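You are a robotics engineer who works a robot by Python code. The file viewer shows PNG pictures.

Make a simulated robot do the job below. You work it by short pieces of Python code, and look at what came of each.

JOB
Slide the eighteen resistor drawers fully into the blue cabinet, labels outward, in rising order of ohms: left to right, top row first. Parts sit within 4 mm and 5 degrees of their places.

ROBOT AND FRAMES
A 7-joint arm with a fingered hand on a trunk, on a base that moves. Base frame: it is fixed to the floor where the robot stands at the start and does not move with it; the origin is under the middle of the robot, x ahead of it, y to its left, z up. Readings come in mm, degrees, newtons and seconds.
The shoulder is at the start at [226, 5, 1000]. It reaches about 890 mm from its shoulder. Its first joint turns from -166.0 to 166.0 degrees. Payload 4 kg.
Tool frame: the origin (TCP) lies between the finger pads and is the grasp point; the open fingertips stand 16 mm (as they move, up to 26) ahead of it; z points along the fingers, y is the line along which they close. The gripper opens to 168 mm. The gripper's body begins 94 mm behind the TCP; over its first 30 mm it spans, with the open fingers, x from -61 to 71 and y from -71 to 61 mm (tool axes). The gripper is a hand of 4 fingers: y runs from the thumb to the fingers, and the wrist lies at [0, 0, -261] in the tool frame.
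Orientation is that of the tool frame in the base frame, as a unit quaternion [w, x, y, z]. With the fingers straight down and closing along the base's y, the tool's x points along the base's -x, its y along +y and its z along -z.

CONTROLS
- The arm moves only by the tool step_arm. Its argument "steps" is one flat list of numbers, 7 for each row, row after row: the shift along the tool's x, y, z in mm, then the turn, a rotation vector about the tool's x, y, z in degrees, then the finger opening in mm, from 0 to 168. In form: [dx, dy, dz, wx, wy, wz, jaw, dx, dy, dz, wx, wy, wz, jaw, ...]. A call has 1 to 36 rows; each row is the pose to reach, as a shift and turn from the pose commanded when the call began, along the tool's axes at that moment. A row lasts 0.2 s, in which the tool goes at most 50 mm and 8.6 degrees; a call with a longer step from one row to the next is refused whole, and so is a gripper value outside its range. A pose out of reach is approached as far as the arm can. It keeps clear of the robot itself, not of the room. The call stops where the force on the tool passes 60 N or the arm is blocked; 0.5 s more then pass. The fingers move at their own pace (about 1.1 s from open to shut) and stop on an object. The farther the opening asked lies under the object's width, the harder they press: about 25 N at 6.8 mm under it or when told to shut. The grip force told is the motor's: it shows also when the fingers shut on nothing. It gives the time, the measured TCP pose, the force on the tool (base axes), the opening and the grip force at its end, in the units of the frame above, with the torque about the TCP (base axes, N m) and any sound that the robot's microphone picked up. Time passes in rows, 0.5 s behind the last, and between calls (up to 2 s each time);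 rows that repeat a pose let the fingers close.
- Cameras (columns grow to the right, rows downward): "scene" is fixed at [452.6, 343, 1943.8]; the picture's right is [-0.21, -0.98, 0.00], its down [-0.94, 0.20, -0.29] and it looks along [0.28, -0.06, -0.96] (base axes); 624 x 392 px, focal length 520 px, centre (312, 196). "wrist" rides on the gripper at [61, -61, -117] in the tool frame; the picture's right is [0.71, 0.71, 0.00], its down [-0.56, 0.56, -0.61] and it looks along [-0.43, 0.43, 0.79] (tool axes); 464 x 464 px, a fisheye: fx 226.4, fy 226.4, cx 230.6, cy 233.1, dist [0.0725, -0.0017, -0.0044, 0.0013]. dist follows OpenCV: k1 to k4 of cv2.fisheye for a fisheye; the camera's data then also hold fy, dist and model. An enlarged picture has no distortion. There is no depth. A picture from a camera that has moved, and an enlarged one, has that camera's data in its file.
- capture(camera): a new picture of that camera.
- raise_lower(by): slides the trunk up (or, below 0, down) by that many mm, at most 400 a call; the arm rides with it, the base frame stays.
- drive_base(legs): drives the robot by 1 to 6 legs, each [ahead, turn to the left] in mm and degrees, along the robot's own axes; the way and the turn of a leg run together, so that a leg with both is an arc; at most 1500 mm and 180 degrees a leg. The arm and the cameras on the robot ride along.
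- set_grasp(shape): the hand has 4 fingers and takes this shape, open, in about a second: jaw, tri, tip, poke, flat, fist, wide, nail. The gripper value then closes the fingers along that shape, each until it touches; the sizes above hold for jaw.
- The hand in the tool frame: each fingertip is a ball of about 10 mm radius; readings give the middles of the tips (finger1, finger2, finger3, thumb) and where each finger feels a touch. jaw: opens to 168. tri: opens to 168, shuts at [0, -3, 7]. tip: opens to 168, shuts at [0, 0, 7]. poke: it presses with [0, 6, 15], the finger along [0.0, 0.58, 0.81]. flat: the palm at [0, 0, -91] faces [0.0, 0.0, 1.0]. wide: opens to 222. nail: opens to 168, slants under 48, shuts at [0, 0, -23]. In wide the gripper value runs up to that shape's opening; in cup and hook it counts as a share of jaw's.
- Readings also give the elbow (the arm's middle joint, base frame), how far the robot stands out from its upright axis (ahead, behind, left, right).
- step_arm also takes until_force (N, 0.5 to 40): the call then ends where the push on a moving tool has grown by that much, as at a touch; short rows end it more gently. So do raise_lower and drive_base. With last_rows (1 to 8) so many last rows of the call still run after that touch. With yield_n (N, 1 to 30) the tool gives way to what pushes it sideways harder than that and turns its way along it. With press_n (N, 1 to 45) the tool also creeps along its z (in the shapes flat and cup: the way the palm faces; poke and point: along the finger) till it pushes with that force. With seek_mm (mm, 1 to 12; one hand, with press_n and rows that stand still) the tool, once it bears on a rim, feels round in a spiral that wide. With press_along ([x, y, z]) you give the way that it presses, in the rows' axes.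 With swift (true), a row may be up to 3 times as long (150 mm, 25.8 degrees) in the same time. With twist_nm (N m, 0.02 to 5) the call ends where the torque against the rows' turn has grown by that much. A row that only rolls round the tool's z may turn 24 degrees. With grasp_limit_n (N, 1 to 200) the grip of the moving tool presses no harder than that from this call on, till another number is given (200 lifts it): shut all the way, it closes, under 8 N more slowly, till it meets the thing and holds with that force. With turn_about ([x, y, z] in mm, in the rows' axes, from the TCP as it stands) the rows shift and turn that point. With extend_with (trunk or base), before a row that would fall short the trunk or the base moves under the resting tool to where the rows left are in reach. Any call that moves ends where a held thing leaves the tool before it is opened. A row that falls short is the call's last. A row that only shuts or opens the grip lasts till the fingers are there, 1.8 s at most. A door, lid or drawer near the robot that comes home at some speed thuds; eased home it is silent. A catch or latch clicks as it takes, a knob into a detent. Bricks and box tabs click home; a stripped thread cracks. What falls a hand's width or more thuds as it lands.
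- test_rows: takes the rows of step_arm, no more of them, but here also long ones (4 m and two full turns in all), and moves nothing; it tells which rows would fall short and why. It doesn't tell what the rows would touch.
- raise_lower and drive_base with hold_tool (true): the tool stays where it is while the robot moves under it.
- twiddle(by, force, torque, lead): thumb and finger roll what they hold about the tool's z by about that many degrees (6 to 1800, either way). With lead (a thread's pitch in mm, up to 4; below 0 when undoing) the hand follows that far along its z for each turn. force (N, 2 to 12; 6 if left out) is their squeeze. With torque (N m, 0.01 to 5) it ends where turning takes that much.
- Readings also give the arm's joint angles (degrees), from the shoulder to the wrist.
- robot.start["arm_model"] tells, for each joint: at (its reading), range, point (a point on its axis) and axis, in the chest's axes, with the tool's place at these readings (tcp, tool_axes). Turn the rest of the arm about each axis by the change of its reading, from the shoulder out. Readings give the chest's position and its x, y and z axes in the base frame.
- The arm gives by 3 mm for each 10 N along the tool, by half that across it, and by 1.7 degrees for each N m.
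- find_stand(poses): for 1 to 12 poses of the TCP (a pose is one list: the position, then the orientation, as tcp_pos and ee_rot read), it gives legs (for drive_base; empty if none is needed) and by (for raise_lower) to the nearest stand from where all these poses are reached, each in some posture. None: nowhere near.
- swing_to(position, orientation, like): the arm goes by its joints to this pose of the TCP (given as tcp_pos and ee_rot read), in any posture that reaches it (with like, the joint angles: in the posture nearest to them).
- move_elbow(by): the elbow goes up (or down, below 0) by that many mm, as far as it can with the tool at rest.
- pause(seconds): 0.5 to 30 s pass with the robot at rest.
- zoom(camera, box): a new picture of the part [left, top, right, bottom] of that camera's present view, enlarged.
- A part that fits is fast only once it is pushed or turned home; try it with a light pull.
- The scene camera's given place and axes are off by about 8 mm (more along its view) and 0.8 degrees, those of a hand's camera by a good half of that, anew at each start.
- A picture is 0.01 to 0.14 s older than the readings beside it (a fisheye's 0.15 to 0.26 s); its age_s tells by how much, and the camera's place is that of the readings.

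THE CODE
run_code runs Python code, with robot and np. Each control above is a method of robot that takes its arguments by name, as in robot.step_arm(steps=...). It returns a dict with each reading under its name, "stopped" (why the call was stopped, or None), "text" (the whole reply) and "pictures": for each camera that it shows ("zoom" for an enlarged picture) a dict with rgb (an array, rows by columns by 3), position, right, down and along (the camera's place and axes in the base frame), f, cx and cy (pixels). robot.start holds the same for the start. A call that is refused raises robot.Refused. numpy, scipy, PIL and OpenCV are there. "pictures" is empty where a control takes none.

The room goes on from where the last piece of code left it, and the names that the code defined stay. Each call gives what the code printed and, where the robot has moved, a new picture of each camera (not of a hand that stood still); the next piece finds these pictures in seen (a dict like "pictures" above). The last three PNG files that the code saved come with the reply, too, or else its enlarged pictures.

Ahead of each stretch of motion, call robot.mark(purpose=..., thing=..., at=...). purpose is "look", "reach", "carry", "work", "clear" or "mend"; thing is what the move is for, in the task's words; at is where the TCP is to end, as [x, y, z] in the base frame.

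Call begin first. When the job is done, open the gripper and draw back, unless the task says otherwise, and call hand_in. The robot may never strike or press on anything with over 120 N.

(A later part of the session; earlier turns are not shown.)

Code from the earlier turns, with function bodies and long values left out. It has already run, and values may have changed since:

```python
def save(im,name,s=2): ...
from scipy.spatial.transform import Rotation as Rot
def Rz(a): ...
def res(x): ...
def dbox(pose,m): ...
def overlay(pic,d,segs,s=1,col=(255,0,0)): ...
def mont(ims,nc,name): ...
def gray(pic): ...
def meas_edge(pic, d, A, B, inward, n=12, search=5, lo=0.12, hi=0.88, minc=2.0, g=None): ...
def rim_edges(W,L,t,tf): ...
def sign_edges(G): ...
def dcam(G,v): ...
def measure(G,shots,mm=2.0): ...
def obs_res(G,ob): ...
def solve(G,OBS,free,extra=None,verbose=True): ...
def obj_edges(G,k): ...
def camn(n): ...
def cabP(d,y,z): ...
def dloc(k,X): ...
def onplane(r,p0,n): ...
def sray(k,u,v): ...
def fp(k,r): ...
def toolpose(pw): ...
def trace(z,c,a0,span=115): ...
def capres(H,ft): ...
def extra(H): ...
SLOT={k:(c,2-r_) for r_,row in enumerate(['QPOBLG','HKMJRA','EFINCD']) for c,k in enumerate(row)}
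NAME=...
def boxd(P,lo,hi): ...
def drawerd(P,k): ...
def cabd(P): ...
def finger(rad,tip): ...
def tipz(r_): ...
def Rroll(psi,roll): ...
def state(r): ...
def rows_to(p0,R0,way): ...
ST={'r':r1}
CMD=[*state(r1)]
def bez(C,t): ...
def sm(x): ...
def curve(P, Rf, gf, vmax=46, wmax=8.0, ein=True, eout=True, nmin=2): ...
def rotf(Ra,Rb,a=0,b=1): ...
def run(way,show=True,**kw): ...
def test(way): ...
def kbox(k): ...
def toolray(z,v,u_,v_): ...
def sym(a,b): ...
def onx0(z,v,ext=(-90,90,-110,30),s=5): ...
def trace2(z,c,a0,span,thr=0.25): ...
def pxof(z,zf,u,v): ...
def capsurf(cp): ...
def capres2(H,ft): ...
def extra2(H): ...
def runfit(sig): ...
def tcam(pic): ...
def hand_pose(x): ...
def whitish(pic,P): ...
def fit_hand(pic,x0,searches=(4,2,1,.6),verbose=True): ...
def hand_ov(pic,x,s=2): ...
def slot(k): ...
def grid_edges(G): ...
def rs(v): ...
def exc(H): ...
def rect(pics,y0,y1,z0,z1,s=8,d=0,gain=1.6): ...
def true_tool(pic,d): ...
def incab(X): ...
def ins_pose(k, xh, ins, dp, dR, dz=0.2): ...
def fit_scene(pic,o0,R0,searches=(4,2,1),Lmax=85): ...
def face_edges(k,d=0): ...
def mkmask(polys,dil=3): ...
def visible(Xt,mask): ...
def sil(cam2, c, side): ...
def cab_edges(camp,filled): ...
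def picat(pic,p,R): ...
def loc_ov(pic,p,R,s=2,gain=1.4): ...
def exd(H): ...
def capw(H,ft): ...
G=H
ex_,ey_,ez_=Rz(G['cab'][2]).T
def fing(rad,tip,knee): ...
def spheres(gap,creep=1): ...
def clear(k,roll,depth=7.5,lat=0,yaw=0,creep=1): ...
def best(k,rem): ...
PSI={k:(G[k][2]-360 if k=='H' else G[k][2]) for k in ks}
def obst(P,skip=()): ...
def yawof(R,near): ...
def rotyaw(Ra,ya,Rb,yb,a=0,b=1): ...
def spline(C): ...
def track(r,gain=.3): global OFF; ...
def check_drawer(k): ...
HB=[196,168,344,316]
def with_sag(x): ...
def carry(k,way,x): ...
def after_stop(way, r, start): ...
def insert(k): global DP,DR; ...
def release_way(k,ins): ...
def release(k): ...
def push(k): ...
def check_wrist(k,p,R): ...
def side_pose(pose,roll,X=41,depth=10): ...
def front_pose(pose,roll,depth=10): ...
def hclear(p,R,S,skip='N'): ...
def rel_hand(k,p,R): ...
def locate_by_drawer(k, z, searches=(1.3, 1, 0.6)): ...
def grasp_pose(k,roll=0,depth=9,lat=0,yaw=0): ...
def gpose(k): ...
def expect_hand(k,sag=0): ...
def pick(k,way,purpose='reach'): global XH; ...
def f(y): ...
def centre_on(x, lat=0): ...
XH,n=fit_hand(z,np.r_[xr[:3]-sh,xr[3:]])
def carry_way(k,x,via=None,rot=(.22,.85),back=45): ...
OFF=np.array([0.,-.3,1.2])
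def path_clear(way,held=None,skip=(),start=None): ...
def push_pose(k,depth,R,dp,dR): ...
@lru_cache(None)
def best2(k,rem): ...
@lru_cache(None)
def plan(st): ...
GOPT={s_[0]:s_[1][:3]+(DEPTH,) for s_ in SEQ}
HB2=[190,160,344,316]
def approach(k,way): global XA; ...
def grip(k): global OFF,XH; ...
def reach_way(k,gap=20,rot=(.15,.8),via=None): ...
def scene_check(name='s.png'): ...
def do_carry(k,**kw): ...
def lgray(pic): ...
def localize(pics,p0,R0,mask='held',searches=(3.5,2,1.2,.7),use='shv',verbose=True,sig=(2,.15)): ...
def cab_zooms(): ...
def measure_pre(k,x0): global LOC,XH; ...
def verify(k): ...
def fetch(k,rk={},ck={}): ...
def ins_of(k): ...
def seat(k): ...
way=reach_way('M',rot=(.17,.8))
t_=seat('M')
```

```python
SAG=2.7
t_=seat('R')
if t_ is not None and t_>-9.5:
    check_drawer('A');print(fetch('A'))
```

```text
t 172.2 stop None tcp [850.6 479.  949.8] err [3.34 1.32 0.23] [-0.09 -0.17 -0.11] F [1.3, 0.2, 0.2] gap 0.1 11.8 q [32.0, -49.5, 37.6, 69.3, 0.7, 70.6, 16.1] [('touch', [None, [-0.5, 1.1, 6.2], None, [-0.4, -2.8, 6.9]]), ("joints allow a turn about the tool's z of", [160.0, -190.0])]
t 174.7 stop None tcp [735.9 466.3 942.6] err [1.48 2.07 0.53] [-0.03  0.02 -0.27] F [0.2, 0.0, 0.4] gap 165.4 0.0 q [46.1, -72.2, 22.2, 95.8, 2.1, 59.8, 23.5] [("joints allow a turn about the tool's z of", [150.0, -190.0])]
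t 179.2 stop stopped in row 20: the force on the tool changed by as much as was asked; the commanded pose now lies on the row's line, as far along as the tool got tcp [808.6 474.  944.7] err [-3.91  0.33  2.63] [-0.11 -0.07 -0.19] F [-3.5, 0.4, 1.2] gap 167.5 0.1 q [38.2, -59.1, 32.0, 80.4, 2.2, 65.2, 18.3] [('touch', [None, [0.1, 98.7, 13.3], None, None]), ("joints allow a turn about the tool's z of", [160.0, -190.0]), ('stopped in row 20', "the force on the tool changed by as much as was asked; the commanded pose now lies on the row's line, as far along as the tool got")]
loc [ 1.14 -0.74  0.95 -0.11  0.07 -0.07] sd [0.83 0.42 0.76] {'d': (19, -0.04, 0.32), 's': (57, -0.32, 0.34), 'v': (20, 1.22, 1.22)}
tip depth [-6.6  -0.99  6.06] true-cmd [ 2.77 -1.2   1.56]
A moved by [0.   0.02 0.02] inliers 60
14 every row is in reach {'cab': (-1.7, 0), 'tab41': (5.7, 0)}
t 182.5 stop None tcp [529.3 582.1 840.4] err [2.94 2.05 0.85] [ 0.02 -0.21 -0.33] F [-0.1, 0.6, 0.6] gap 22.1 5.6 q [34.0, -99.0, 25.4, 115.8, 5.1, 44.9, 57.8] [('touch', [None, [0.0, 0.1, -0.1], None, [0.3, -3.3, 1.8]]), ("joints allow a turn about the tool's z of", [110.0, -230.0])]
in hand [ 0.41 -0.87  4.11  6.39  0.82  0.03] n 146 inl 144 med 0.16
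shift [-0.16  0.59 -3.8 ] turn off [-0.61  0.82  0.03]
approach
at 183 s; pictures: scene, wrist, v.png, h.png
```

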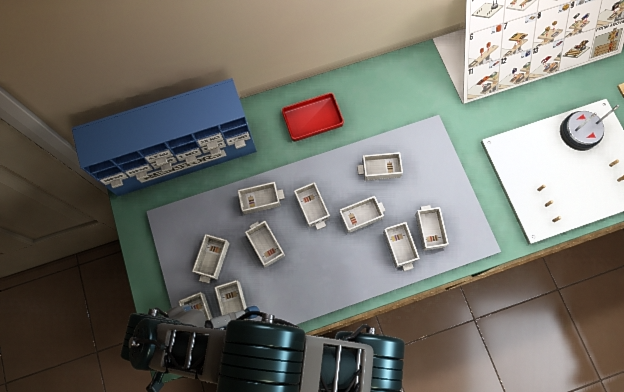

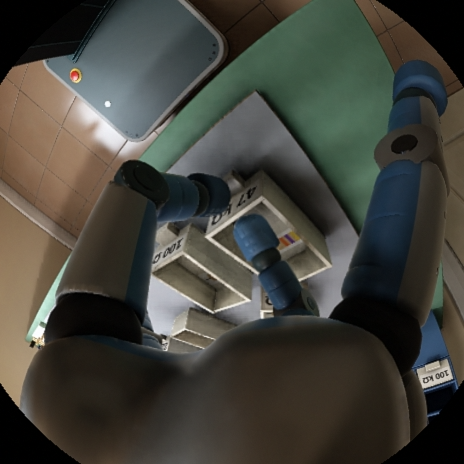

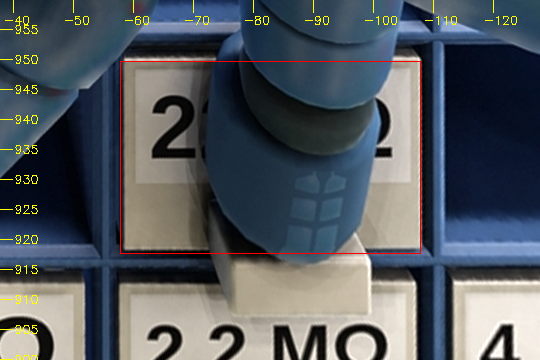

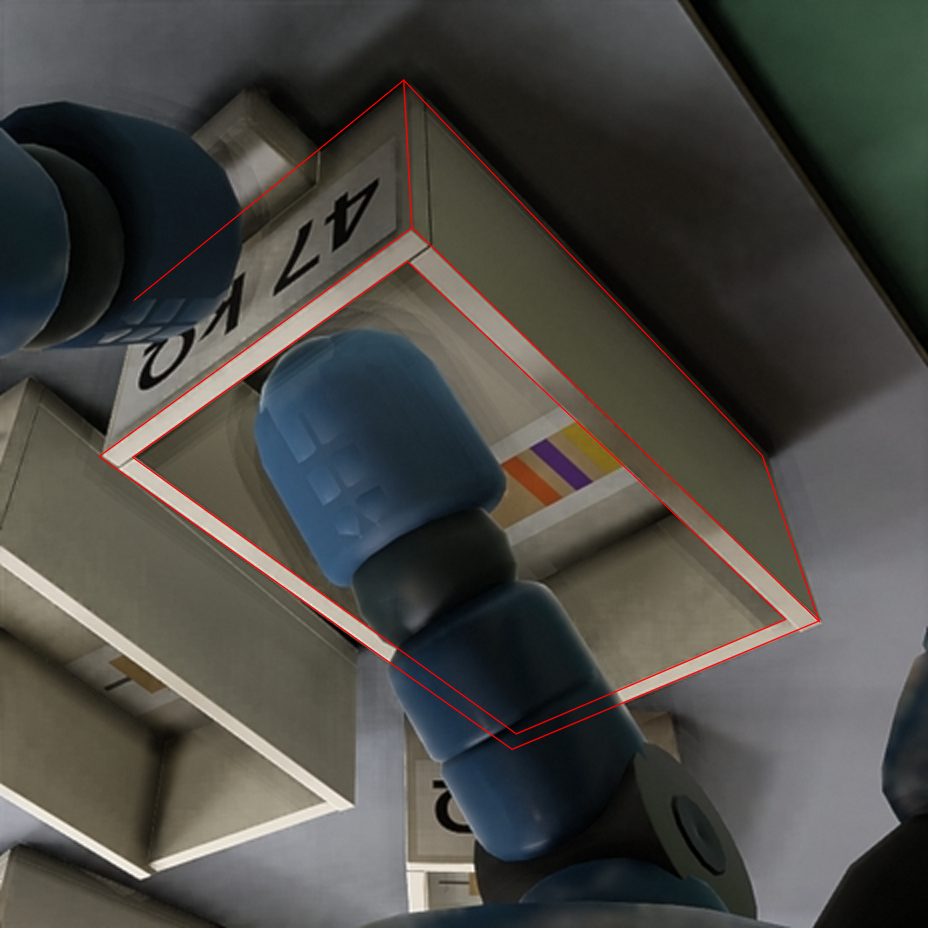

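```python
print(ST['r']['text'])
way=None
c=robot.zoom(camera='wrist',box=[185,165,290,270]);print(c['text'],c['pictures']['zoom']['age_s'])
```

```text
t: 182.5
tcp_pos: [529.3, 582.1, 840.4]
ee_rot: [0.048, 0.643, 0.764, -0.038]
ft_force: [-0.1, 0.6, 0.6]
wrist_torque: [0.04, 0.0, 0.0]
finger_gap: 22.1
finger_force: 5.6
shape: tip
fingertips: [[116.7, -0.2, -7.2], [-0.1, 8.9, 0.5], [-116.5, 0.6, -5.8], [0.1, -11.5, 1.6]]
touch: [-, [0.0, 0.1, -0.1], -, [0.3, -3.3, 1.8]]
joint angles: [34.0, -99.0, 25.4, 115.8, 5.1, 44.9, 57.8]
elbow: [450.4, 420.3, 1300.8]
joints allow a turn about the tool's z of: [110.0, -230.0]
trunk travel left (down, up): [-561.0, 29.0]
robot x, y, heading: [193.5, 351.5, 6.0]
stands out: [423.0, 262.0, 322.0, 267.0]
chest position: [196.7, 352.1, 1077.8]
chest axes: [[0.9944, 0.1061, -0.0001], [-0.1061, 0.9944, -0.0002], [0.0, 0.0002, 1.0]]
4.25 times; it has an f, cx and cy of its own 0.211
at 183 s; pictures: 313_zoom.png
```

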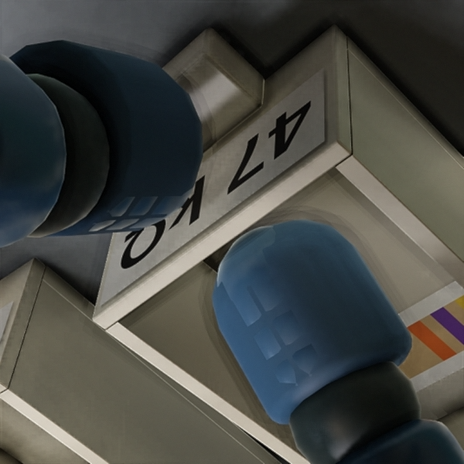

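```python
p0,R0=CMD
robot.mark(purpose='mend',thing='47 kΩ drawer',at=[float(v) for v in p0])
r=run([(p0,R0,24),(p0,R0,24)]);print(r['fingertips'])
z=robot.zoom(camera='wrist',box=HB2)['pictures']['zoom']
XA,n=fit_hand(z,XA,(5,3,1.5,1,.6));save(hand_ov(z,XA),'h.png',1);print(CMD[1]@centre_on(XA))
```

```text
t 183.5 stop None tcp [529.2 582.  840.5] err [2.84 1.95 0.95] [ 0.02 -0.21 -0.33] F [-0.2, -0.8, 0.4] gap 24.7 0.1 q [34.0, -99.0, 25.4, 115.8, 5.1, 44.9, 57.8] [('mean force', [-0.07, -0.1, -0.17]), ("joints allow a turn about the tool's z of", [110.0, -230.0])]
[[123.5, -0.3, -12.1], [0.0, 21.1, 6.5], [-122.4, 0.4, -11.6], [0.6, -21.5, 6.2]]
in hand [ 0.24 -2.79  4.21  6.36  0.8  -0.15] n 150 inl 149 med 0.17
[-2.01  0.06 -3.87]
at 183 s; pictures: scene, wrist, h.png
```

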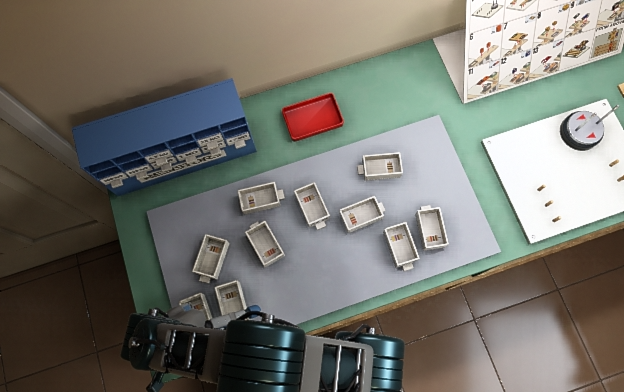

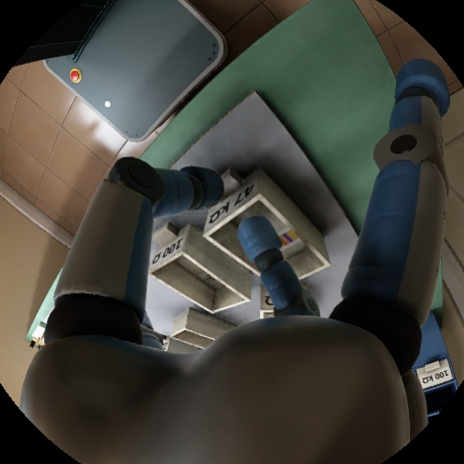

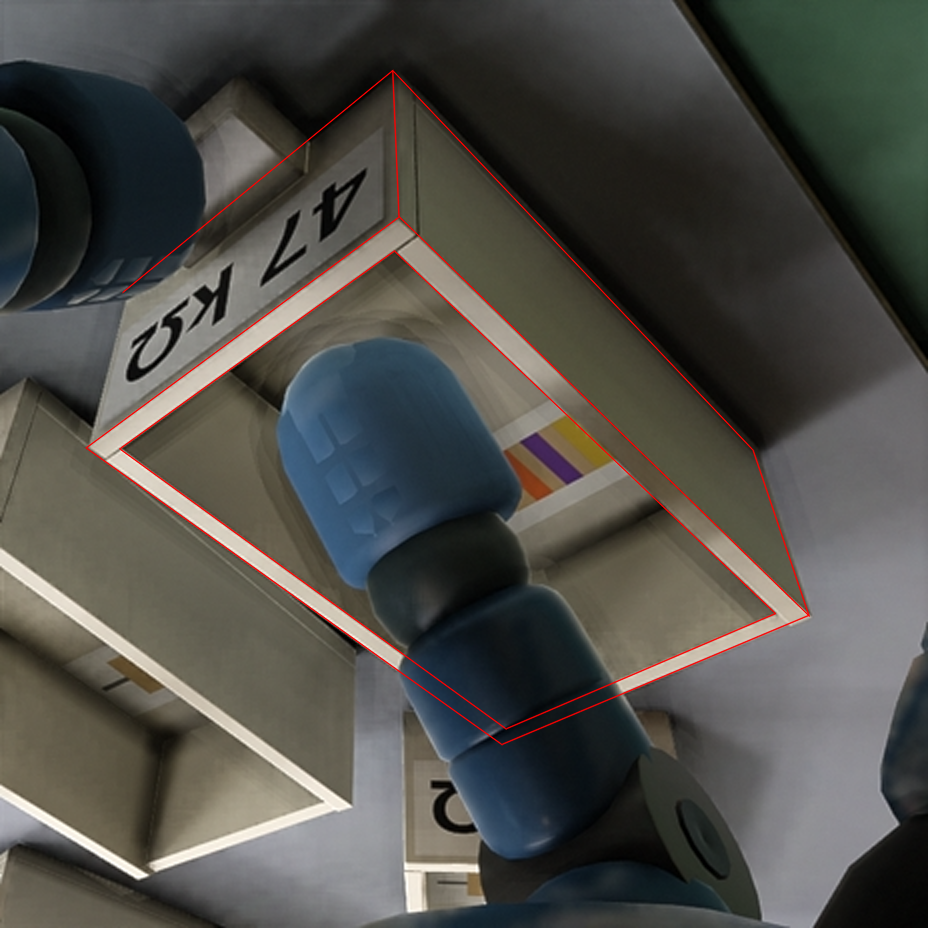

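```python
def grip(k,g=22):
    global XH,OFF
    p0,R0=CMD;sh=centre_on(XA,GOPT[k][1]);pg=p0+R0@sh
    if g==22: OFF=.5*OFF+.5*(gpose(k)[0]-pg)
    robot.mark(purpose='reach',thing=NAME[k]+' drawer',at=[float(v) for v in pg])
    r=run([(p0+(pg-p0)*.8,R0,g),(pg,R0,g),(pg,R0,0)],grasp_limit_n=12);print(r['fingertips'])
    if 'touch' not in r: return False
    e=np.r_[XA[:3]-sh,XA[3:]];z=robot.zoom(camera='wrist',box=HB)['pictures']['zoom'];XH,n=fit_hand(z,e);save(hand_ov(z,XH),'h.png',1)
    return n>70 and abs(XH[4]-e[4])<3.5 and r['finger_gap']<4
_rw=reach_way
def reach_way(k,**kw):
    way=_rw(k,**kw);n=len(way);out=[]
    for i,(p,R,g) in enumerate(way):
        g=168 if i==0 else max(17,min(160-30*(i-1),168))
        if i>=n-5: g=22
        out.append((p,R,float(g)))
    return out
if grip('A',24): print(do_carry('A'))
```

```text
t 185.5 stop None tcp [528.4 581.6 836.6] err [4.05 1.49 0.92] [ 0.02 -0.21 -0.33] F [-0.3, 0.3, -0.2] gap 2.1 12.1 q [34.0, -99.1, 25.9, 116.0, 5.0, 44.2, 58.1] [('touch', [None, [-0.3, 1.4, 6.2], None, [0.2, -2.2, 5.7]]), ("joints allow a turn about the tool's z of", [110.0, -230.0])]
[[119.7, 0.7, -9.5], [-0.1, 8.0, 6.5], [-119.3, 0.4, -9.4], [0.3, -8.8, 4.8]]
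in hand [-0.45 -1.56 -0.16  6.5   1.22 -0.2 ] n 126 inl 125 med 0.17
13 every row is in reach {'cab': (11.7, 12)}
t 188.3 stop None tcp [821.1 419.3 951.7] err [3.7  0.92 1.29] [ 0.17  0.03 -0.1 ] F [0.5, -0.8, 0.0] gap 2.0 12.6 q [36.3, -56.0, 30.5, 81.5, 17.7, 66.6, 2.4] [('touch', [None, [0.2, 1.8, 4.4], None, [0.7, -1.9, 6.2]]), ("joints allow a turn about the tool's z of", [170.0, -170.0])]
in hand [ 0.11 -1.47 -1.37  6.06  3.24 -0.34] n 95 inl 95 med 0.2
loc [-2.19 -0.75  0.5   0.04  0.05 -0.01] sd [0.64 0.58 0.49] {'d': (11, -0.36, 0.36), 'h': (20, 0.29, 0.29), 's': (3, 1.47, 1.47), 'v': (8, 0.21, 0.21)}
back centre [-14.2   -0.13   1.19] tilt [-0.4   0.55 -0.28] true-cmd [ 0.74 -0.35  1.23]
True
at 188 s; pictures: scene, wrist, h.png
```

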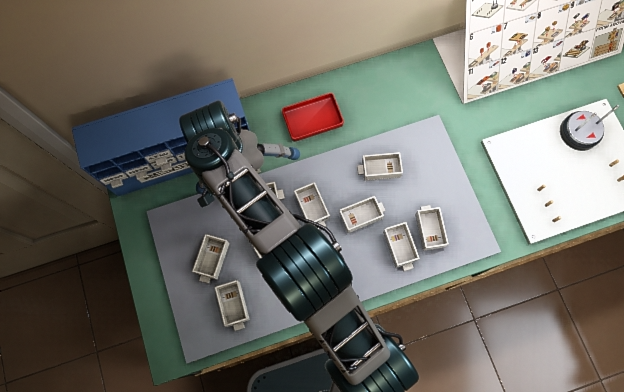

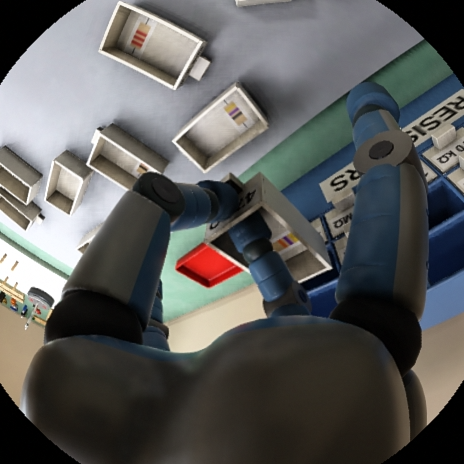

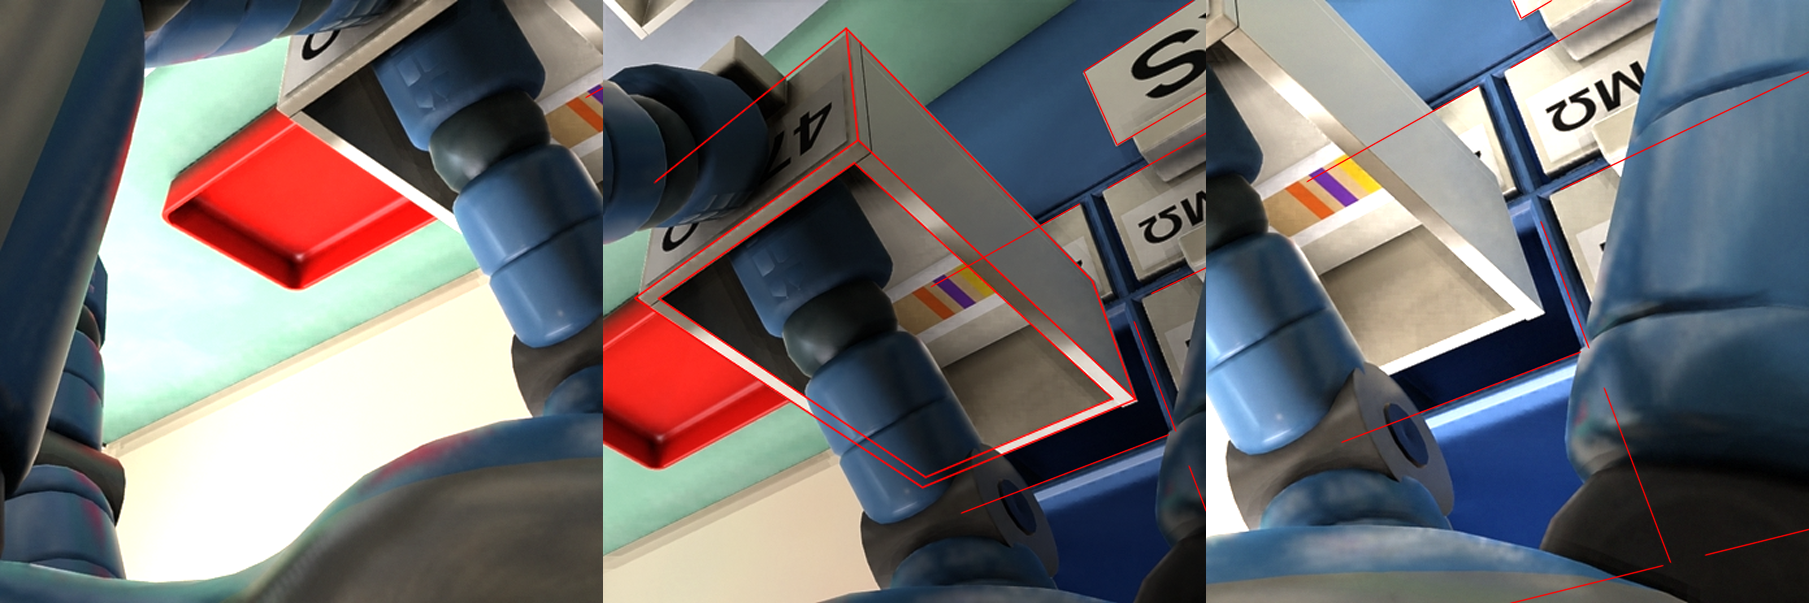

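```python
t_=seat('A')
if t_ is not None and t_>-9.5:
    check_drawer('J');print(fetch('J'))
```

```text
t 190.5 stop None tcp [859.2 424.6 950.1] err [3.08 1.92 1.49] [ 0.07 -0.09 -0.34] F [-0.1, -1.1, -0.2] gap 2.0 11.8 q [31.4, -48.6, 36.4, 72.4, 19.1, 68.7, -1.6] [('touch', [None, [0.2, 2.0, 4.2], None, [0.1, -2.1, 5.8]]), ("joints allow a turn about the tool's z of", [230.0, -170.0])]
t 193.0 stop None tcp [747.3 410.2 942.3] err [4.59 0.99 0.84] [-0.11 -0.05 -0.01] F [0.4, -0.4, 1.1] gap 163.3 0.1 q [49.5, -68.4, 20.6, 98.5, 1.9, 58.5, 16.5] [("joints allow a turn about the tool's z of", [160.0, -190.0])]
t 197.2 stop stopped in row 18: the force on the tool changed by as much as was asked; the commanded pose now lies on the row's line, as far along as the tool got tcp [814.3 418.9 943.2] err [-5.74  0.35  1.74] [-0.11 -0.05 -0.01] F [-2.1, -0.3, 0.0] gap 167.4 0.1 q [41.9, -56.8, 30.3, 83.3, 1.9, 63.8, 12.3] [('touch', [None, [-1.4, 99.4, 12.0], None, None]), ("joints allow a turn about the tool's z of", [160.0, -180.0]), ('stopped in row 18', "the force on the tool changed by as much as was asked; the commanded pose now lies on the row's line, as far along as the tool got")]
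loc [ 2.06 -0.63  1.18 -0.01 -0.04 -0.  ] sd [1.23 0.39 1.23] {'d': (13, 0.31, 0.51), 's': (9, -0.04, 0.06)}
tip depth [-7.84 -0.87  6.49] true-cmd [ 2.8  -0.97  2.41]
J moved by [ 0.02 -0.03  0.08] inliers 60
13 every row is in reach {'cab': (-0.7, 0), 'tab51': (5.4, 0)}
t 200.3 stop None tcp [652.1 559.7 840.3] err [3.69 1.4  0.94] [-0.04 -0.16 -0.01] F [0.2, 0.5, 0.5] gap 22.3 0.0 q [35.3, -77.5, 28.9, 108.8, 0.1, 42.3, 76.3] [("joints allow a turn about the tool's z of", [90.0, -240.0])]
in hand [ 0.28 -1.29  4.57 -0.68  0.67 -0.16] n 153 inl 152 med 0.26
shift [-0.31  0.4  -4.19] turn off [-0.68  0.67 -0.16]
t 202.2 stop None tcp [652.5 560.5 836.2] err [4.4  1.81 1.03] [-0.04 -0.16 -0.01] F [-0.1, 0.1, -0.6] gap 0.1 11.9 q [35.2, -77.5, 29.5, 108.9, 0.1, 41.6, 76.3] [('touch', [None, [0.0, 2.8, 5.9], None, [-0.2, -0.2, 6.3]]), ("joints allow a turn about the tool's z of", [90.0, -240.0])]
[[119.6, -0.3, -7.5], [0.0, 10.1, 6.3], [-119.2, -0.9, -8.9], [-0.7, -7.7, 5.7]]
in hand [-0.05 -0.26  0.32 -0.6   0.9  -0.19] n 142 inl 141 med 0.24
11 every row is in reach {'B': (14.5, 0), 'cab': (11.7, 10)}
t 204.6 stop None tcp [807.6 530.3 951.6] err [5.23 2.49 1.02] [ 0.05  0.25 -0.03] F [-0.1, -0.6, -0.5] gap 0.1 12.2 q [30.4, -55.5, 33.0, 77.1, 1.0, 67.5, 23.2] [('touch', [None, [-0.1, 3.4, 6.2], None, [0.5, 0.1, 7.1]]), ("joints allow a turn about the tool's z of", [150.0, -190.0])]
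in hand [-0.05  0.16 -0.34 -0.62  2.31 -0.05] n 113 inl 107 med 0.24
loc [-1.98 -2.37 -0.22  0.05  0.07 -0.06] sd [0.55 0.56 0.43] {'d': (12, 0.21, 0.33), 'h': (27, 0.16, 0.19), 's': (15, 0.25, 0.25), 'v': (20, 0.15, 0.2)}
back centre [-13.29  -1.38   0.72] tilt [ 0.03 -0.03  0.08] true-cmd [ 1.75 -1.48  0.66]
True
at 205 s; pictures: scene, wrist, v.png, h.png
```

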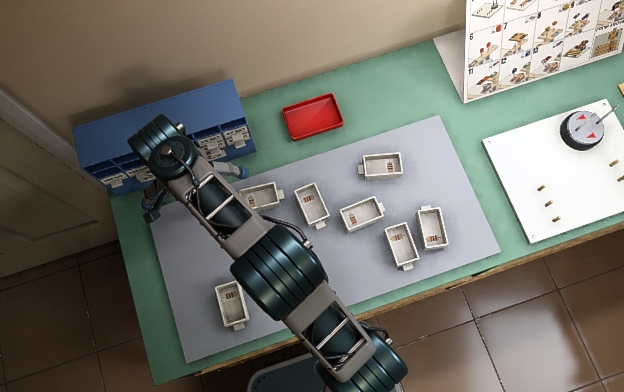

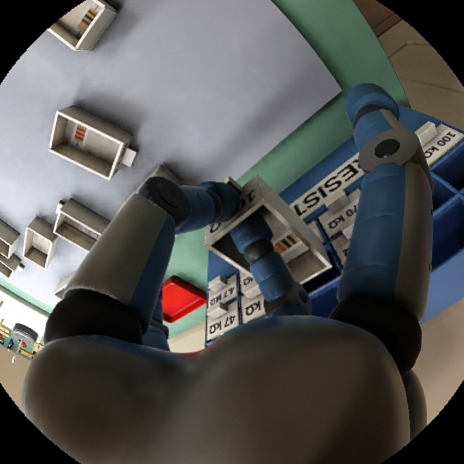

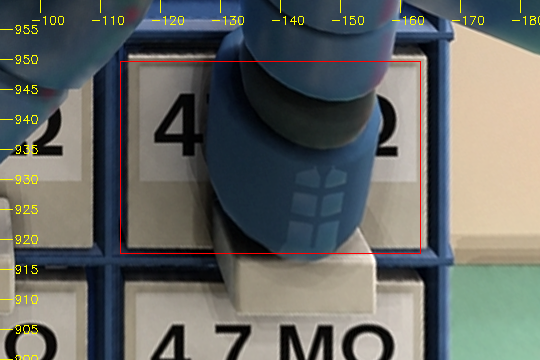

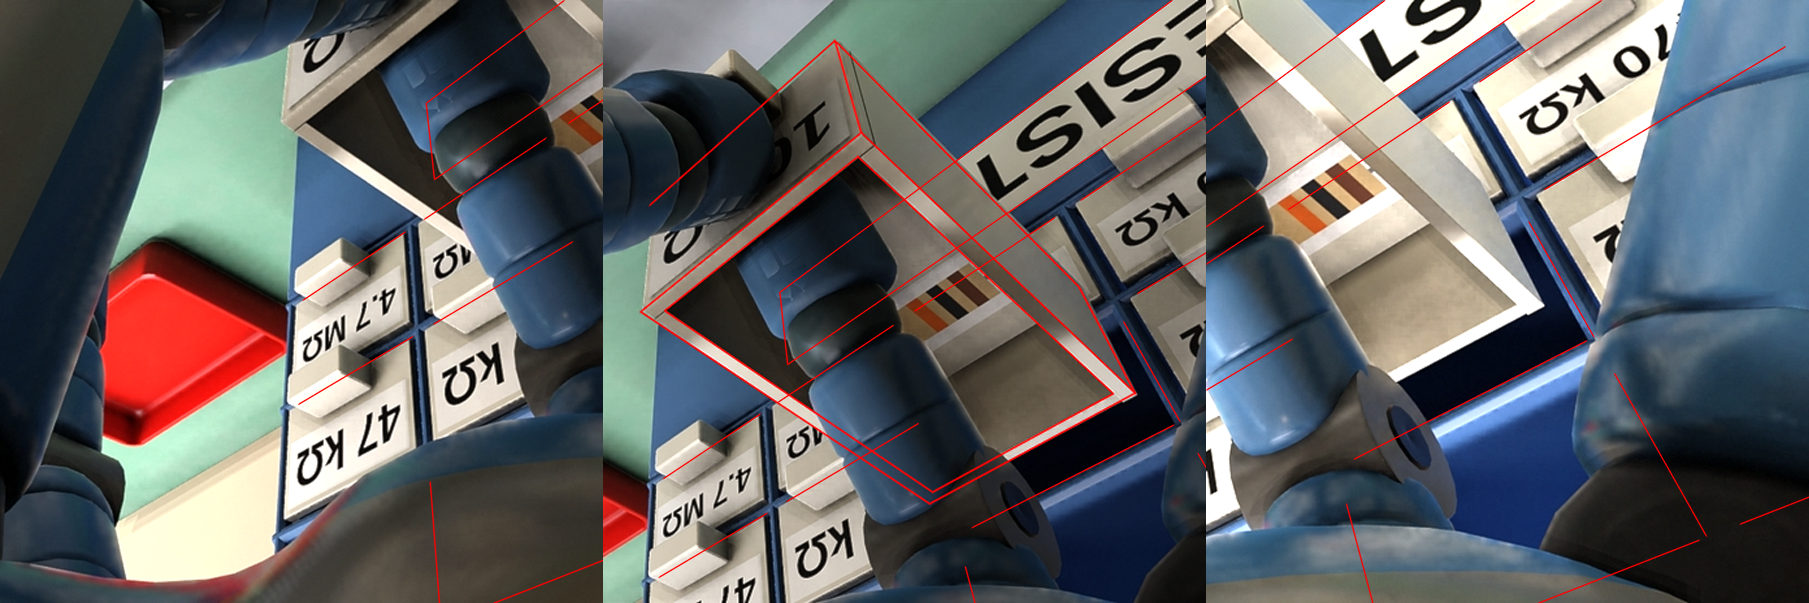

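```python
CB=np.array([-1.5,-1.0,0])
def carry_way(k,x,via=None,rot=(.22,.85),back=45):
    p0,R0=CMD;pe,Re=ins_pose(k,x,-12,OFF+CB,np.eye(3));zt=max(G['zt']+76,pe[2]-30)
    a=np.r_[p0[:2],zt];b=pe-ex_*back
    C=[p0,p0+[0,0,30],p0+[0,0,58],a]+([np.array(v,float) for v in via] if via else [(a+b)/2+[0,0,4]])+[b,pe-ex_*18,pe-ex_*4]
    way=curve(spline(C),rotyaw(R0,yawof(R0,PSI[k]),Re,yawof(Re,0),*rot),lambda t:0,vmax=45,wmax=8.2)
    return way+[(pe-ex_*.6,Re,0),(pe,Re,0)]
def measure_pre(k,x0):
    global XH,LOC
    z=robot.zoom(camera='wrist',box=HB)['pictures']['zoom'];XH,n=fit_hand(z,x0)
    zs=cab_zooms();LOC=localize(zs,CMD[0]+OFF+CB,CMD[1],use='shvd')
    p,R,sd=LOC;o,Rd=hand_pose(XH);bc=incab(p+R@(o+Rd@np.array([G['len'],0,-16])))
    print('back centre',bc-[0,*slot(k)],'tilt',Rot.from_matrix(Rz(G['cab'][2]).T@R@Rd).as_euler('xyz',degrees=True),'true-cmd',p-CMD[0])
    im=hand_ov(z,XH,1);q=dict(z);q['rgb']=im
    mont([loc_ov(zs[0],p,R,1.3),loc_ov(q,p,R,1.3,1.1),loc_ov(zs[1],p,R,1.3,1.6)],3,'h.png')
    return n>70 and sd[:3].max()<.9 and np.abs(p-CMD[0]-OFF-CB).max()<3.2 and XH[4]<8
seat('J')
for psi in (G['K'][2],G['K'][2]+360):
    PSI['K']=psi;way=reach_way('K',rot=(.22,.78),via=[cabP(-175,-70,935)]);print(psi,len(way),test(way[:36]).split('\n')[0],path_clear(way,skip='K'))
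PSI['K']=G['K'][2]
```

```text
t 206.6 stop None tcp [843.9 534.5 951.1] err [4.47 0.69 1.01] [0.08 0.23 0.06] F [-0.2, 0.1, -0.6] gap 0.1 12.2 q [25.3, -47.5, 38.9, 67.4, 0.9, 71.3, 20.5] [('touch', [None, [-0.3, 2.7, 5.7], None, [-0.7, -1.3, 8.2]]), ("joints allow a turn about the tool's z of", [150.0, -190.0])]
t 209.8 stop None tcp [731.7 521.7 943.1] err [3.97 1.44 1.08] [ 0.14  0.06 -0.14] F [-0.5, -0.3, -0.8] gap 167.2 0.1 q [34.7, -66.1, 21.5, 96.7, 2.5, 59.5, 28.4] [("joints allow a turn about the tool's z of", [140.0, -200.0])]
t 214.0 stop stopped in row 19: the force on the tool changed by as much as was asked; the commanded pose now lies on the row's line, as far along as the tool got tcp [801.9 529.5 943.5] err [-3.84 -0.18  1.48] [0.05 0.14 0.02] F [-3.1, -0.4, -0.7] gap 166.4 0.1 q [30.2, -56.1, 32.5, 79.5, 2.4, 65.7, 22.9] [('touch', [None, [-1.1, 100.0, 11.4], None, None]), ("joints allow a turn about the tool's z of", [150.0, -190.0]), ('stopped in row 19', "the force on the tool changed by as much as was asked; the commanded pose now lies on the row's line, as far along as the tool got")]
loc [ 1.98  1.42  0.96  0.03 -0.03  0.01] sd [0.74 0.57 0.52] {'d': (34, 0.39, 0.42), 's': (107, 0.1, 0.1)}
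tip depth [-6.7   1.18  6.27] true-cmd [ 3.73 -0.06  1.62]
-161.49120942933573 30 every row is in reach {'O': (5.6, 29), 'cab': (-1.7, 0), 'tab31': (6.1, 0)}
198.50879057066427 32 every row is in reach {'O': (5.6, 31), 'cab': (-1.7, 0), 'tab31': (6.1, 0)}
at 214 s; pictures: scene, wrist, v.png
```

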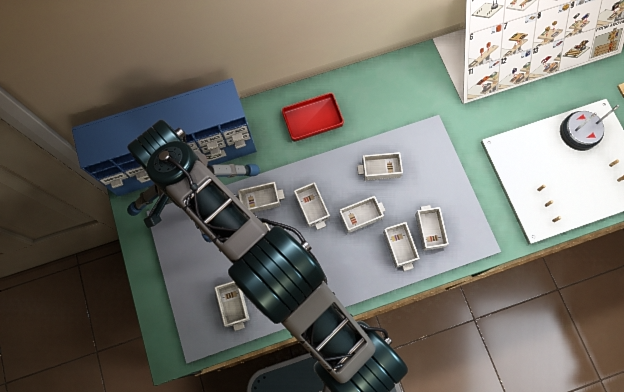

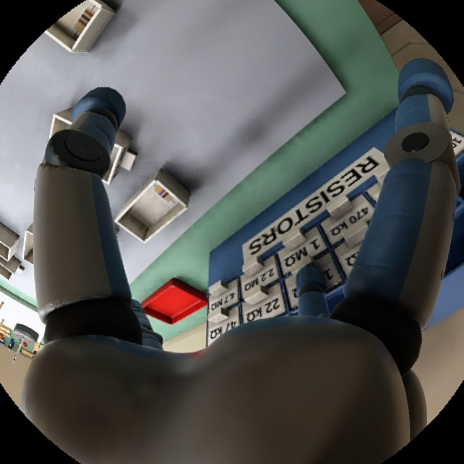

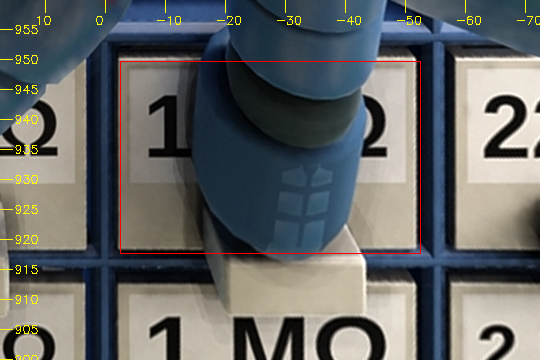

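```python
PSI['K']=G['K'][2]+360
print(fetch('K',rk=dict(rot=(.22,.78),via=[cabP(-175,-70,935)]),ck=dict(rot=(.25,.72),via=[cabP(-178,0,935)],back=70)))
```

```text
32 every row is in reach {'O': (5.6, 31), 'cab': (-1.7, 0), 'tab31': (6.1, 0)}
t 221.7 stop None tcp [731.4 432.4 840.4] err [4.99 0.82 1.24] [-0.03 -0.18 -0.08] F [1.0, -0.4, -0.2] gap 20.5 0.2 q [61.1, -89.9, 36.9, 88.1, 12.1, 56.3, -173.5] [("joints allow a turn about the tool's z of", [270.0, -80.0])]
in hand [ 0.78 -1.04  4.04 -7.3   0.79 -0.11] n 142 inl 135 med 0.16
shift [ 0.35 -0.37 -3.58] turn off [-0.3   0.79 -0.11]
t 224.2 stop None tcp [731.9 432.3 837.7] err [5.14 1.09 2.12] [ 0.04 -0.09 -0.09] F [0.1, 0.8, -0.1] gap 0.0 11.8 q [61.1, -89.9, 37.0, 88.1, 12.1, 56.2, -173.5] [('touch', [[108.5, 1.2, 9.1], [-0.5, 3.1, 5.9], None, [0.1, -0.9, 5.7]]), ("joints allow a turn about the tool's z of", [270.0, -80.0])]
[[105.7, -0.2, 0.4], [0.1, 9.6, 6.2], [-103.7, -0.1, 2.5], [-0.4, -6.6, 6.6]]
in hand [ 0.99 -0.58 -1.23 -7.17  1.61 -0.09] n 123 inl 115 med 0.11
31 would fall short: row 25, 26, 27, 28, 29, 30, 31 (row 25: joint 5, 7 at its end (1 is at the shoulder); short by 1.0 mm and 82.0 degrees; another posture of the arm reaches the last pose; with extend_with the robot looks for a place from which the rows are in reach) {'P': (13.1, 0), 'cab': (10.1, 30)}
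None
at 224 s; pictures: scene, wrist, h.png
```

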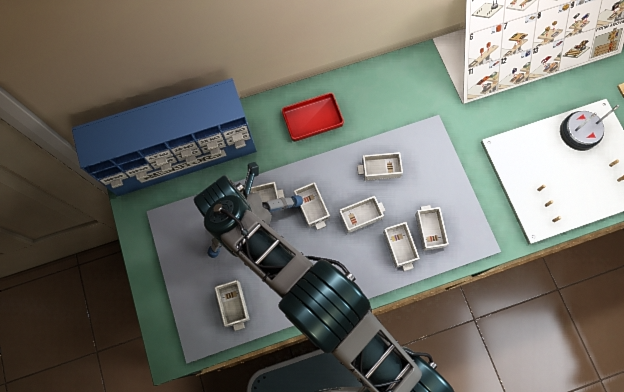

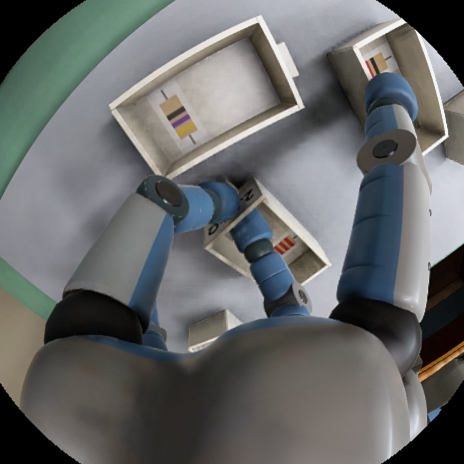

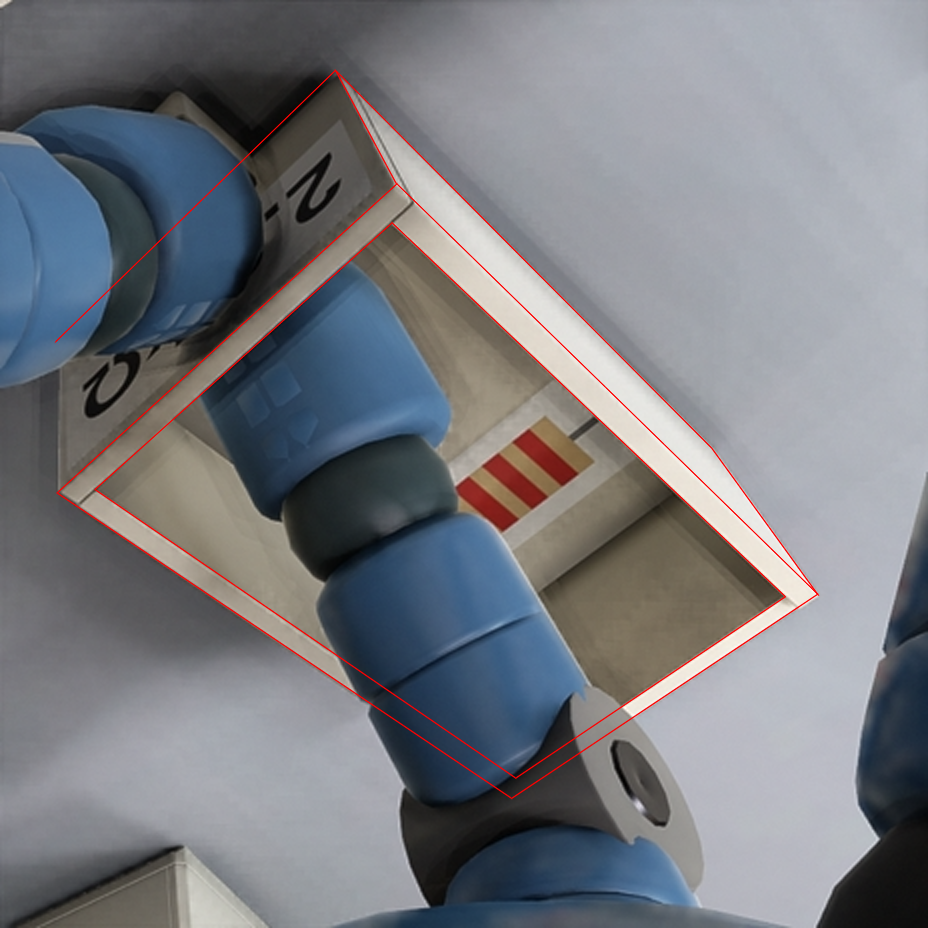

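```python
def rows_to(p0,R0,way):
    out=[];pv=np.zeros(3)
    for p,R,g in way:
        v=np.degrees(Rot.from_matrix(R0.T@R).as_rotvec());a=np.linalg.norm(v)
        if a>90 and np.linalg.norm(v*(a-360)/a-pv)<np.linalg.norm(v-pv): v=v*(a-360)/a
        pv=v;out+=list(R0.T@(p-p0))+list(v)+[g]
    return [float(v) for v in out]
x=with_sag(XH);way=carry_way('K',x,rot=(.25,.72),via=[cabP(-178,0,935)],back=70)
print(len(way),test(way).split('\n')[0],path_clear(way,x,skip='K'))
print(np.array(rows_to(*CMD,way)).reshape(-1,7)[[0,1,2,3,21,22,23,24,25,26,27,30]])
print(np.array([np.r_[incab(w[0]),yawof(w[1],100)] for w in way])[::2])
```

```text
31 every row is in reach {'P': (13.1, 0), 'cab': (10.1, 30)}
[[   2.41    0.    -19.6     0.      0.     -0.      0.  ]
 [   6.95   -0.    -56.62    0.      0.     -0.      0.  ]
 [   7.32   -0.2   -65.27   -0.96   -0.      6.88    0.  ]
 [   6.86   -0.42  -68.09   -2.06   -0.02   14.8     0.  ]
 [-109.52  -35.97 -116.25  -20.21   -3.54  157.52    0.  ]
 [-117.62  -38.83 -118.64  -21.     -3.92  165.47    0.  ]
 [-125.25  -41.79 -120.92  -21.73   -4.32  173.43    0.  ]
 [-132.35  -44.92 -123.08  -22.42   -4.74  181.39    0.  ]
 [-138.86  -48.26 -125.08  -23.05   -5.19  189.35    0.  ]
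 [-163.24  -78.48 -133.31  -23.11   -5.23  190.15    0.  ]
 [-163.04 -109.01 -134.33  -23.11   -5.23  190.15    0.  ]
 [-159.85 -125.87 -133.98  -23.11   -5.23  190.15    0.  ]]
[[-186.38 -114.01  855.32  198.51]
 [-186.32 -113.29  901.26  191.57]
 [-186.17 -111.16  906.6   175.58]
 [-185.84 -106.7   911.46  159.59]
 [-185.28  -99.05  915.87  143.6 ]
 [-184.42  -87.42  919.89  127.61]
 [-183.28  -72.1   923.58  111.62]
 [-181.9   -54.15  927.     95.63]
 [-180.34  -34.69  930.2    79.64]
 [-178.64  -14.79  933.24   63.65]
 [-176.86    4.46  936.18   47.65]
 [-174.76   22.33  939.     31.66]
 [-171.85   38.4   941.61   15.67]
 [-145.4    76.42  948.      6.88]
 [-102.32   82.74  949.08    6.88]
 [ -98.32   82.74  949.08    6.88]]
at 224 s; pictures: scene, wrist
```

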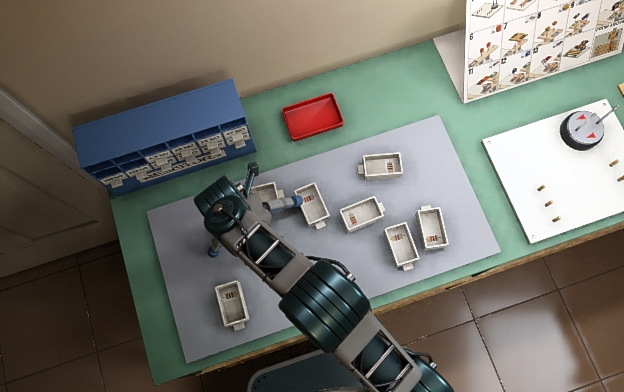

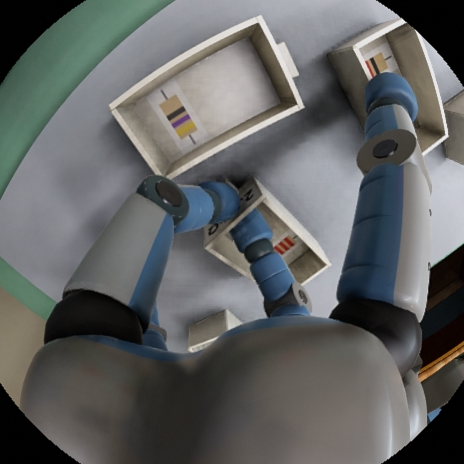

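```python
print(carry('K',way,x))
```

```text
t 230.9 stop None tcp [794.4 638.1 950. ] err [3.83 0.99 0.92] [-0.12 -0.19  0.22] F [-0.5, -0.6, 0.3] gap 0.0 12.1 q [35.0, -67.2, 47.2, 54.4, -13.6, 71.5, 44.2] [('touch', [None, [-0.1, 2.3, 6.0], None, [0.0, -0.1, 7.2]]), ("joints allow a turn about the tool's z of", [130.0, -270.0])]
in hand [ 0.43 -0.64 -0.53 -6.57  2.5  -0.07] n 132 inl 125 med 0.29
loc [ 2.18  0.02  0.32 -0.11 -0.07  0.16] sd [0.8  0.88 0.59] {'d': (23, 0.34, 0.39), 'h': (5, -0.19, 0.19), 's': (75, 0.17, 0.21)}
back centre [-9.79 -0.23  0.76] tilt [ 0.48 -0.67  0.25] true-cmd [4.32 0.07 1.06]
True
at 231 s; pictures: scene, wrist, h.png
```

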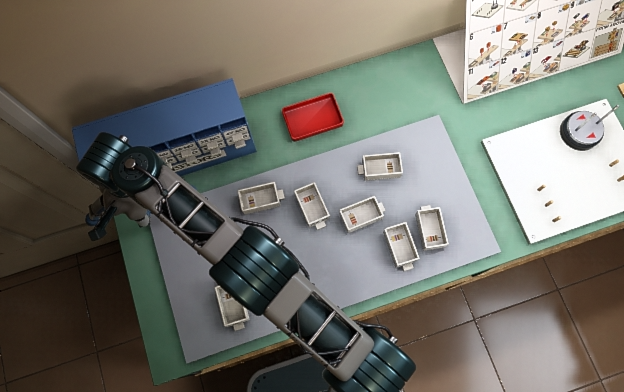

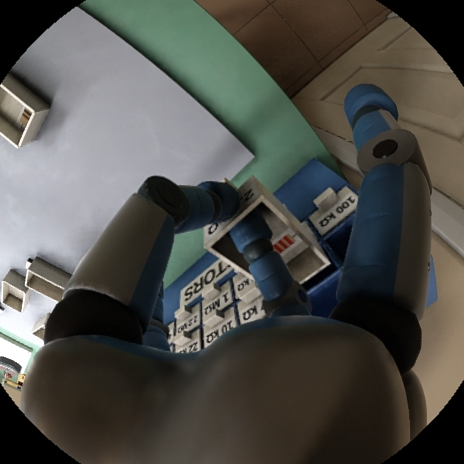

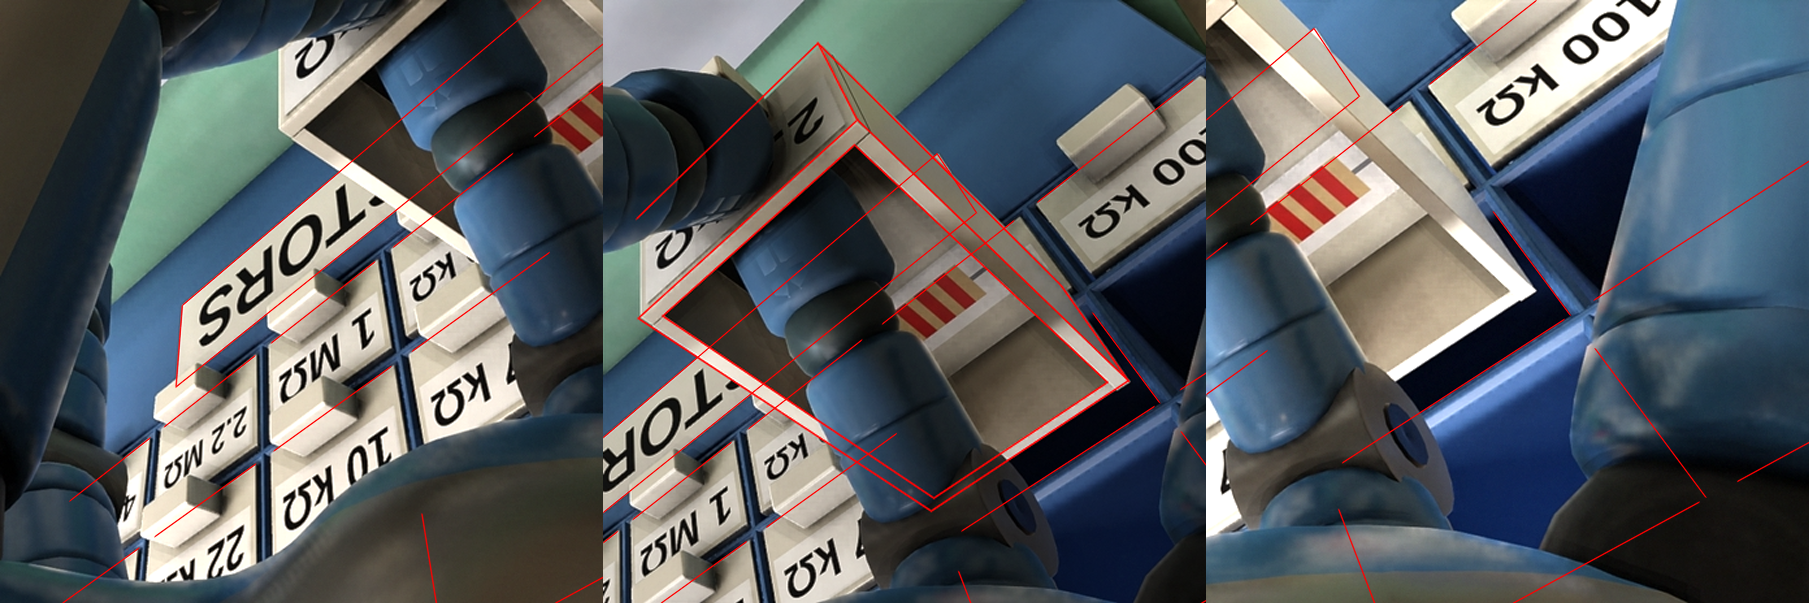

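```python
def ins_of(k):
    return 43 if SLOT[k][1]==2 else float(np.clip(24+.73*(XH[4]-2),23,27))
t_=seat('K')
for k in 'POLGHQ':
    z,(d_,n)=check_drawer(k)
    if n>35: G[k]=G[k]+d_
if t_ is not None and t_>-9.5: print(fetch('G'))
```

```text
t 232.9 stop None tcp [829.4 643.1 949.6] err [4.84 1.14 0.1 ] [-0.08 -0.14 -0.06] F [-0.6, 0.1, 0.1] gap 0.0 12.1 q [25.3, -53.4, 50.7, 48.2, -18.5, 75.0, 45.6] [('touch', [None, [0.3, 1.9, 5.8], None, [0.1, -1.1, 7.5]]), ("joints allow a turn about the tool's z of", [140.0, -270.0])]
t 235.4 stop None tcp [716.9 630.3 941.5] err [ 4.9   1.58 -0.12] [ 0.14  0.09 -0.08] F [-0.5, -0.1, -0.6] gap 165.0 0.0 q [41.5, -85.3, 40.1, 66.7, 4.4, 71.1, 39.1] [("joints allow a turn about the tool's z of", [200.0, -210.0])]
t 240.0 stop stopped in row 20: the force on the tool changed by as much as was asked; the commanded pose now lies on the row's line, as far along as the tool got tcp [788.6 639.5 943.5] err [-1.27  1.36  1.88] [ 0.15 -0.07 -0.08] F [-3.3, -0.6, 1.0] gap 167.8 0.0 q [29.5, -67.1, 47.1, 54.5, 5.4, 76.1, 31.7] [('touch', [None, [0.5, 98.4, 13.2], None, None]), ("joints allow a turn about the tool's z of", [210.0, -200.0]), ('stopped in row 20', "the force on the tool changed by as much as was asked; the commanded pose now lies on the row's line, as far along as the tool got")]
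loc [-0.55  0.06  0.5   0.23  0.07 -0.23] sd [0.49 0.34 0.4 ] {'d': (46, 0.49, 0.49), 's': (176, 0.0, 0.1)}
tip depth [-6.57 -0.24  5.68] true-cmd [3.77 0.13 1.56]
P moved by [-0.01  0.02 -0.01] inliers 59
O moved by [ 0.01  0.02 -0.01] inliers 51
L moved by [-0.04  0.13  0.02] inliers 52
G moved by [-0.01 -0.03  0.01] inliers 63
H moved by [-0.05  0.01  0.01] inliers 52
Q moved by [-0.01 -0.    0.04] inliers 64
20 every row is in reach {'cab': (-1.7, 0), 'tab11': (5.4, 0)}
t 244.1 stop None tcp [586.3 126.7 839.5] err [3.83 2.59 0.17] [ 0.08  0.13 -0.21] F [-0.1, -0.2, 0.1] gap 22.1 0.1 q [99.1, -84.6, 22.8, 118.0, 3.6, 38.6, -15.6] [("joints allow a turn about the tool's z of", [180.0, -150.0])]
Traceback (most recent call last):
  File "code68", line 8, in fetch
    if not approach(k,way): return 'approach'
           ~~~~~~~~^^^^^^^
  File "code62", line 18, in approach
    e=rel_hand(k,CMD[0]+OFF,CMD[1]);XA,n=fit_hand(z,e,(3,1.5,1,.6));save(hand_ov(z,XA),'h.png',1)
                                         ~~~~~~~~^^^^^^^^^^^^^^^^^^
  File "code27", line 23, in fit_hand
    s=least_squares(f,x,loss='cauchy',f_scale=max(.5,mm*.8));x=s.x
  File "code27", line 22, in f
    o,R=hand_pose(y);return ((proj(pc,G['dw'],X@R.T+o)-pp)*nn).sum(1)*ww
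                                              ~^~~~
ValueError: matmul: Input operand 1 has a mismatch in its core dimension 0, with gufunc signature (n?,k),(k,m?)->(n?,m?) (size 3 is different from 0)
at 244 s; pictures: scene, wrist, v.png
```

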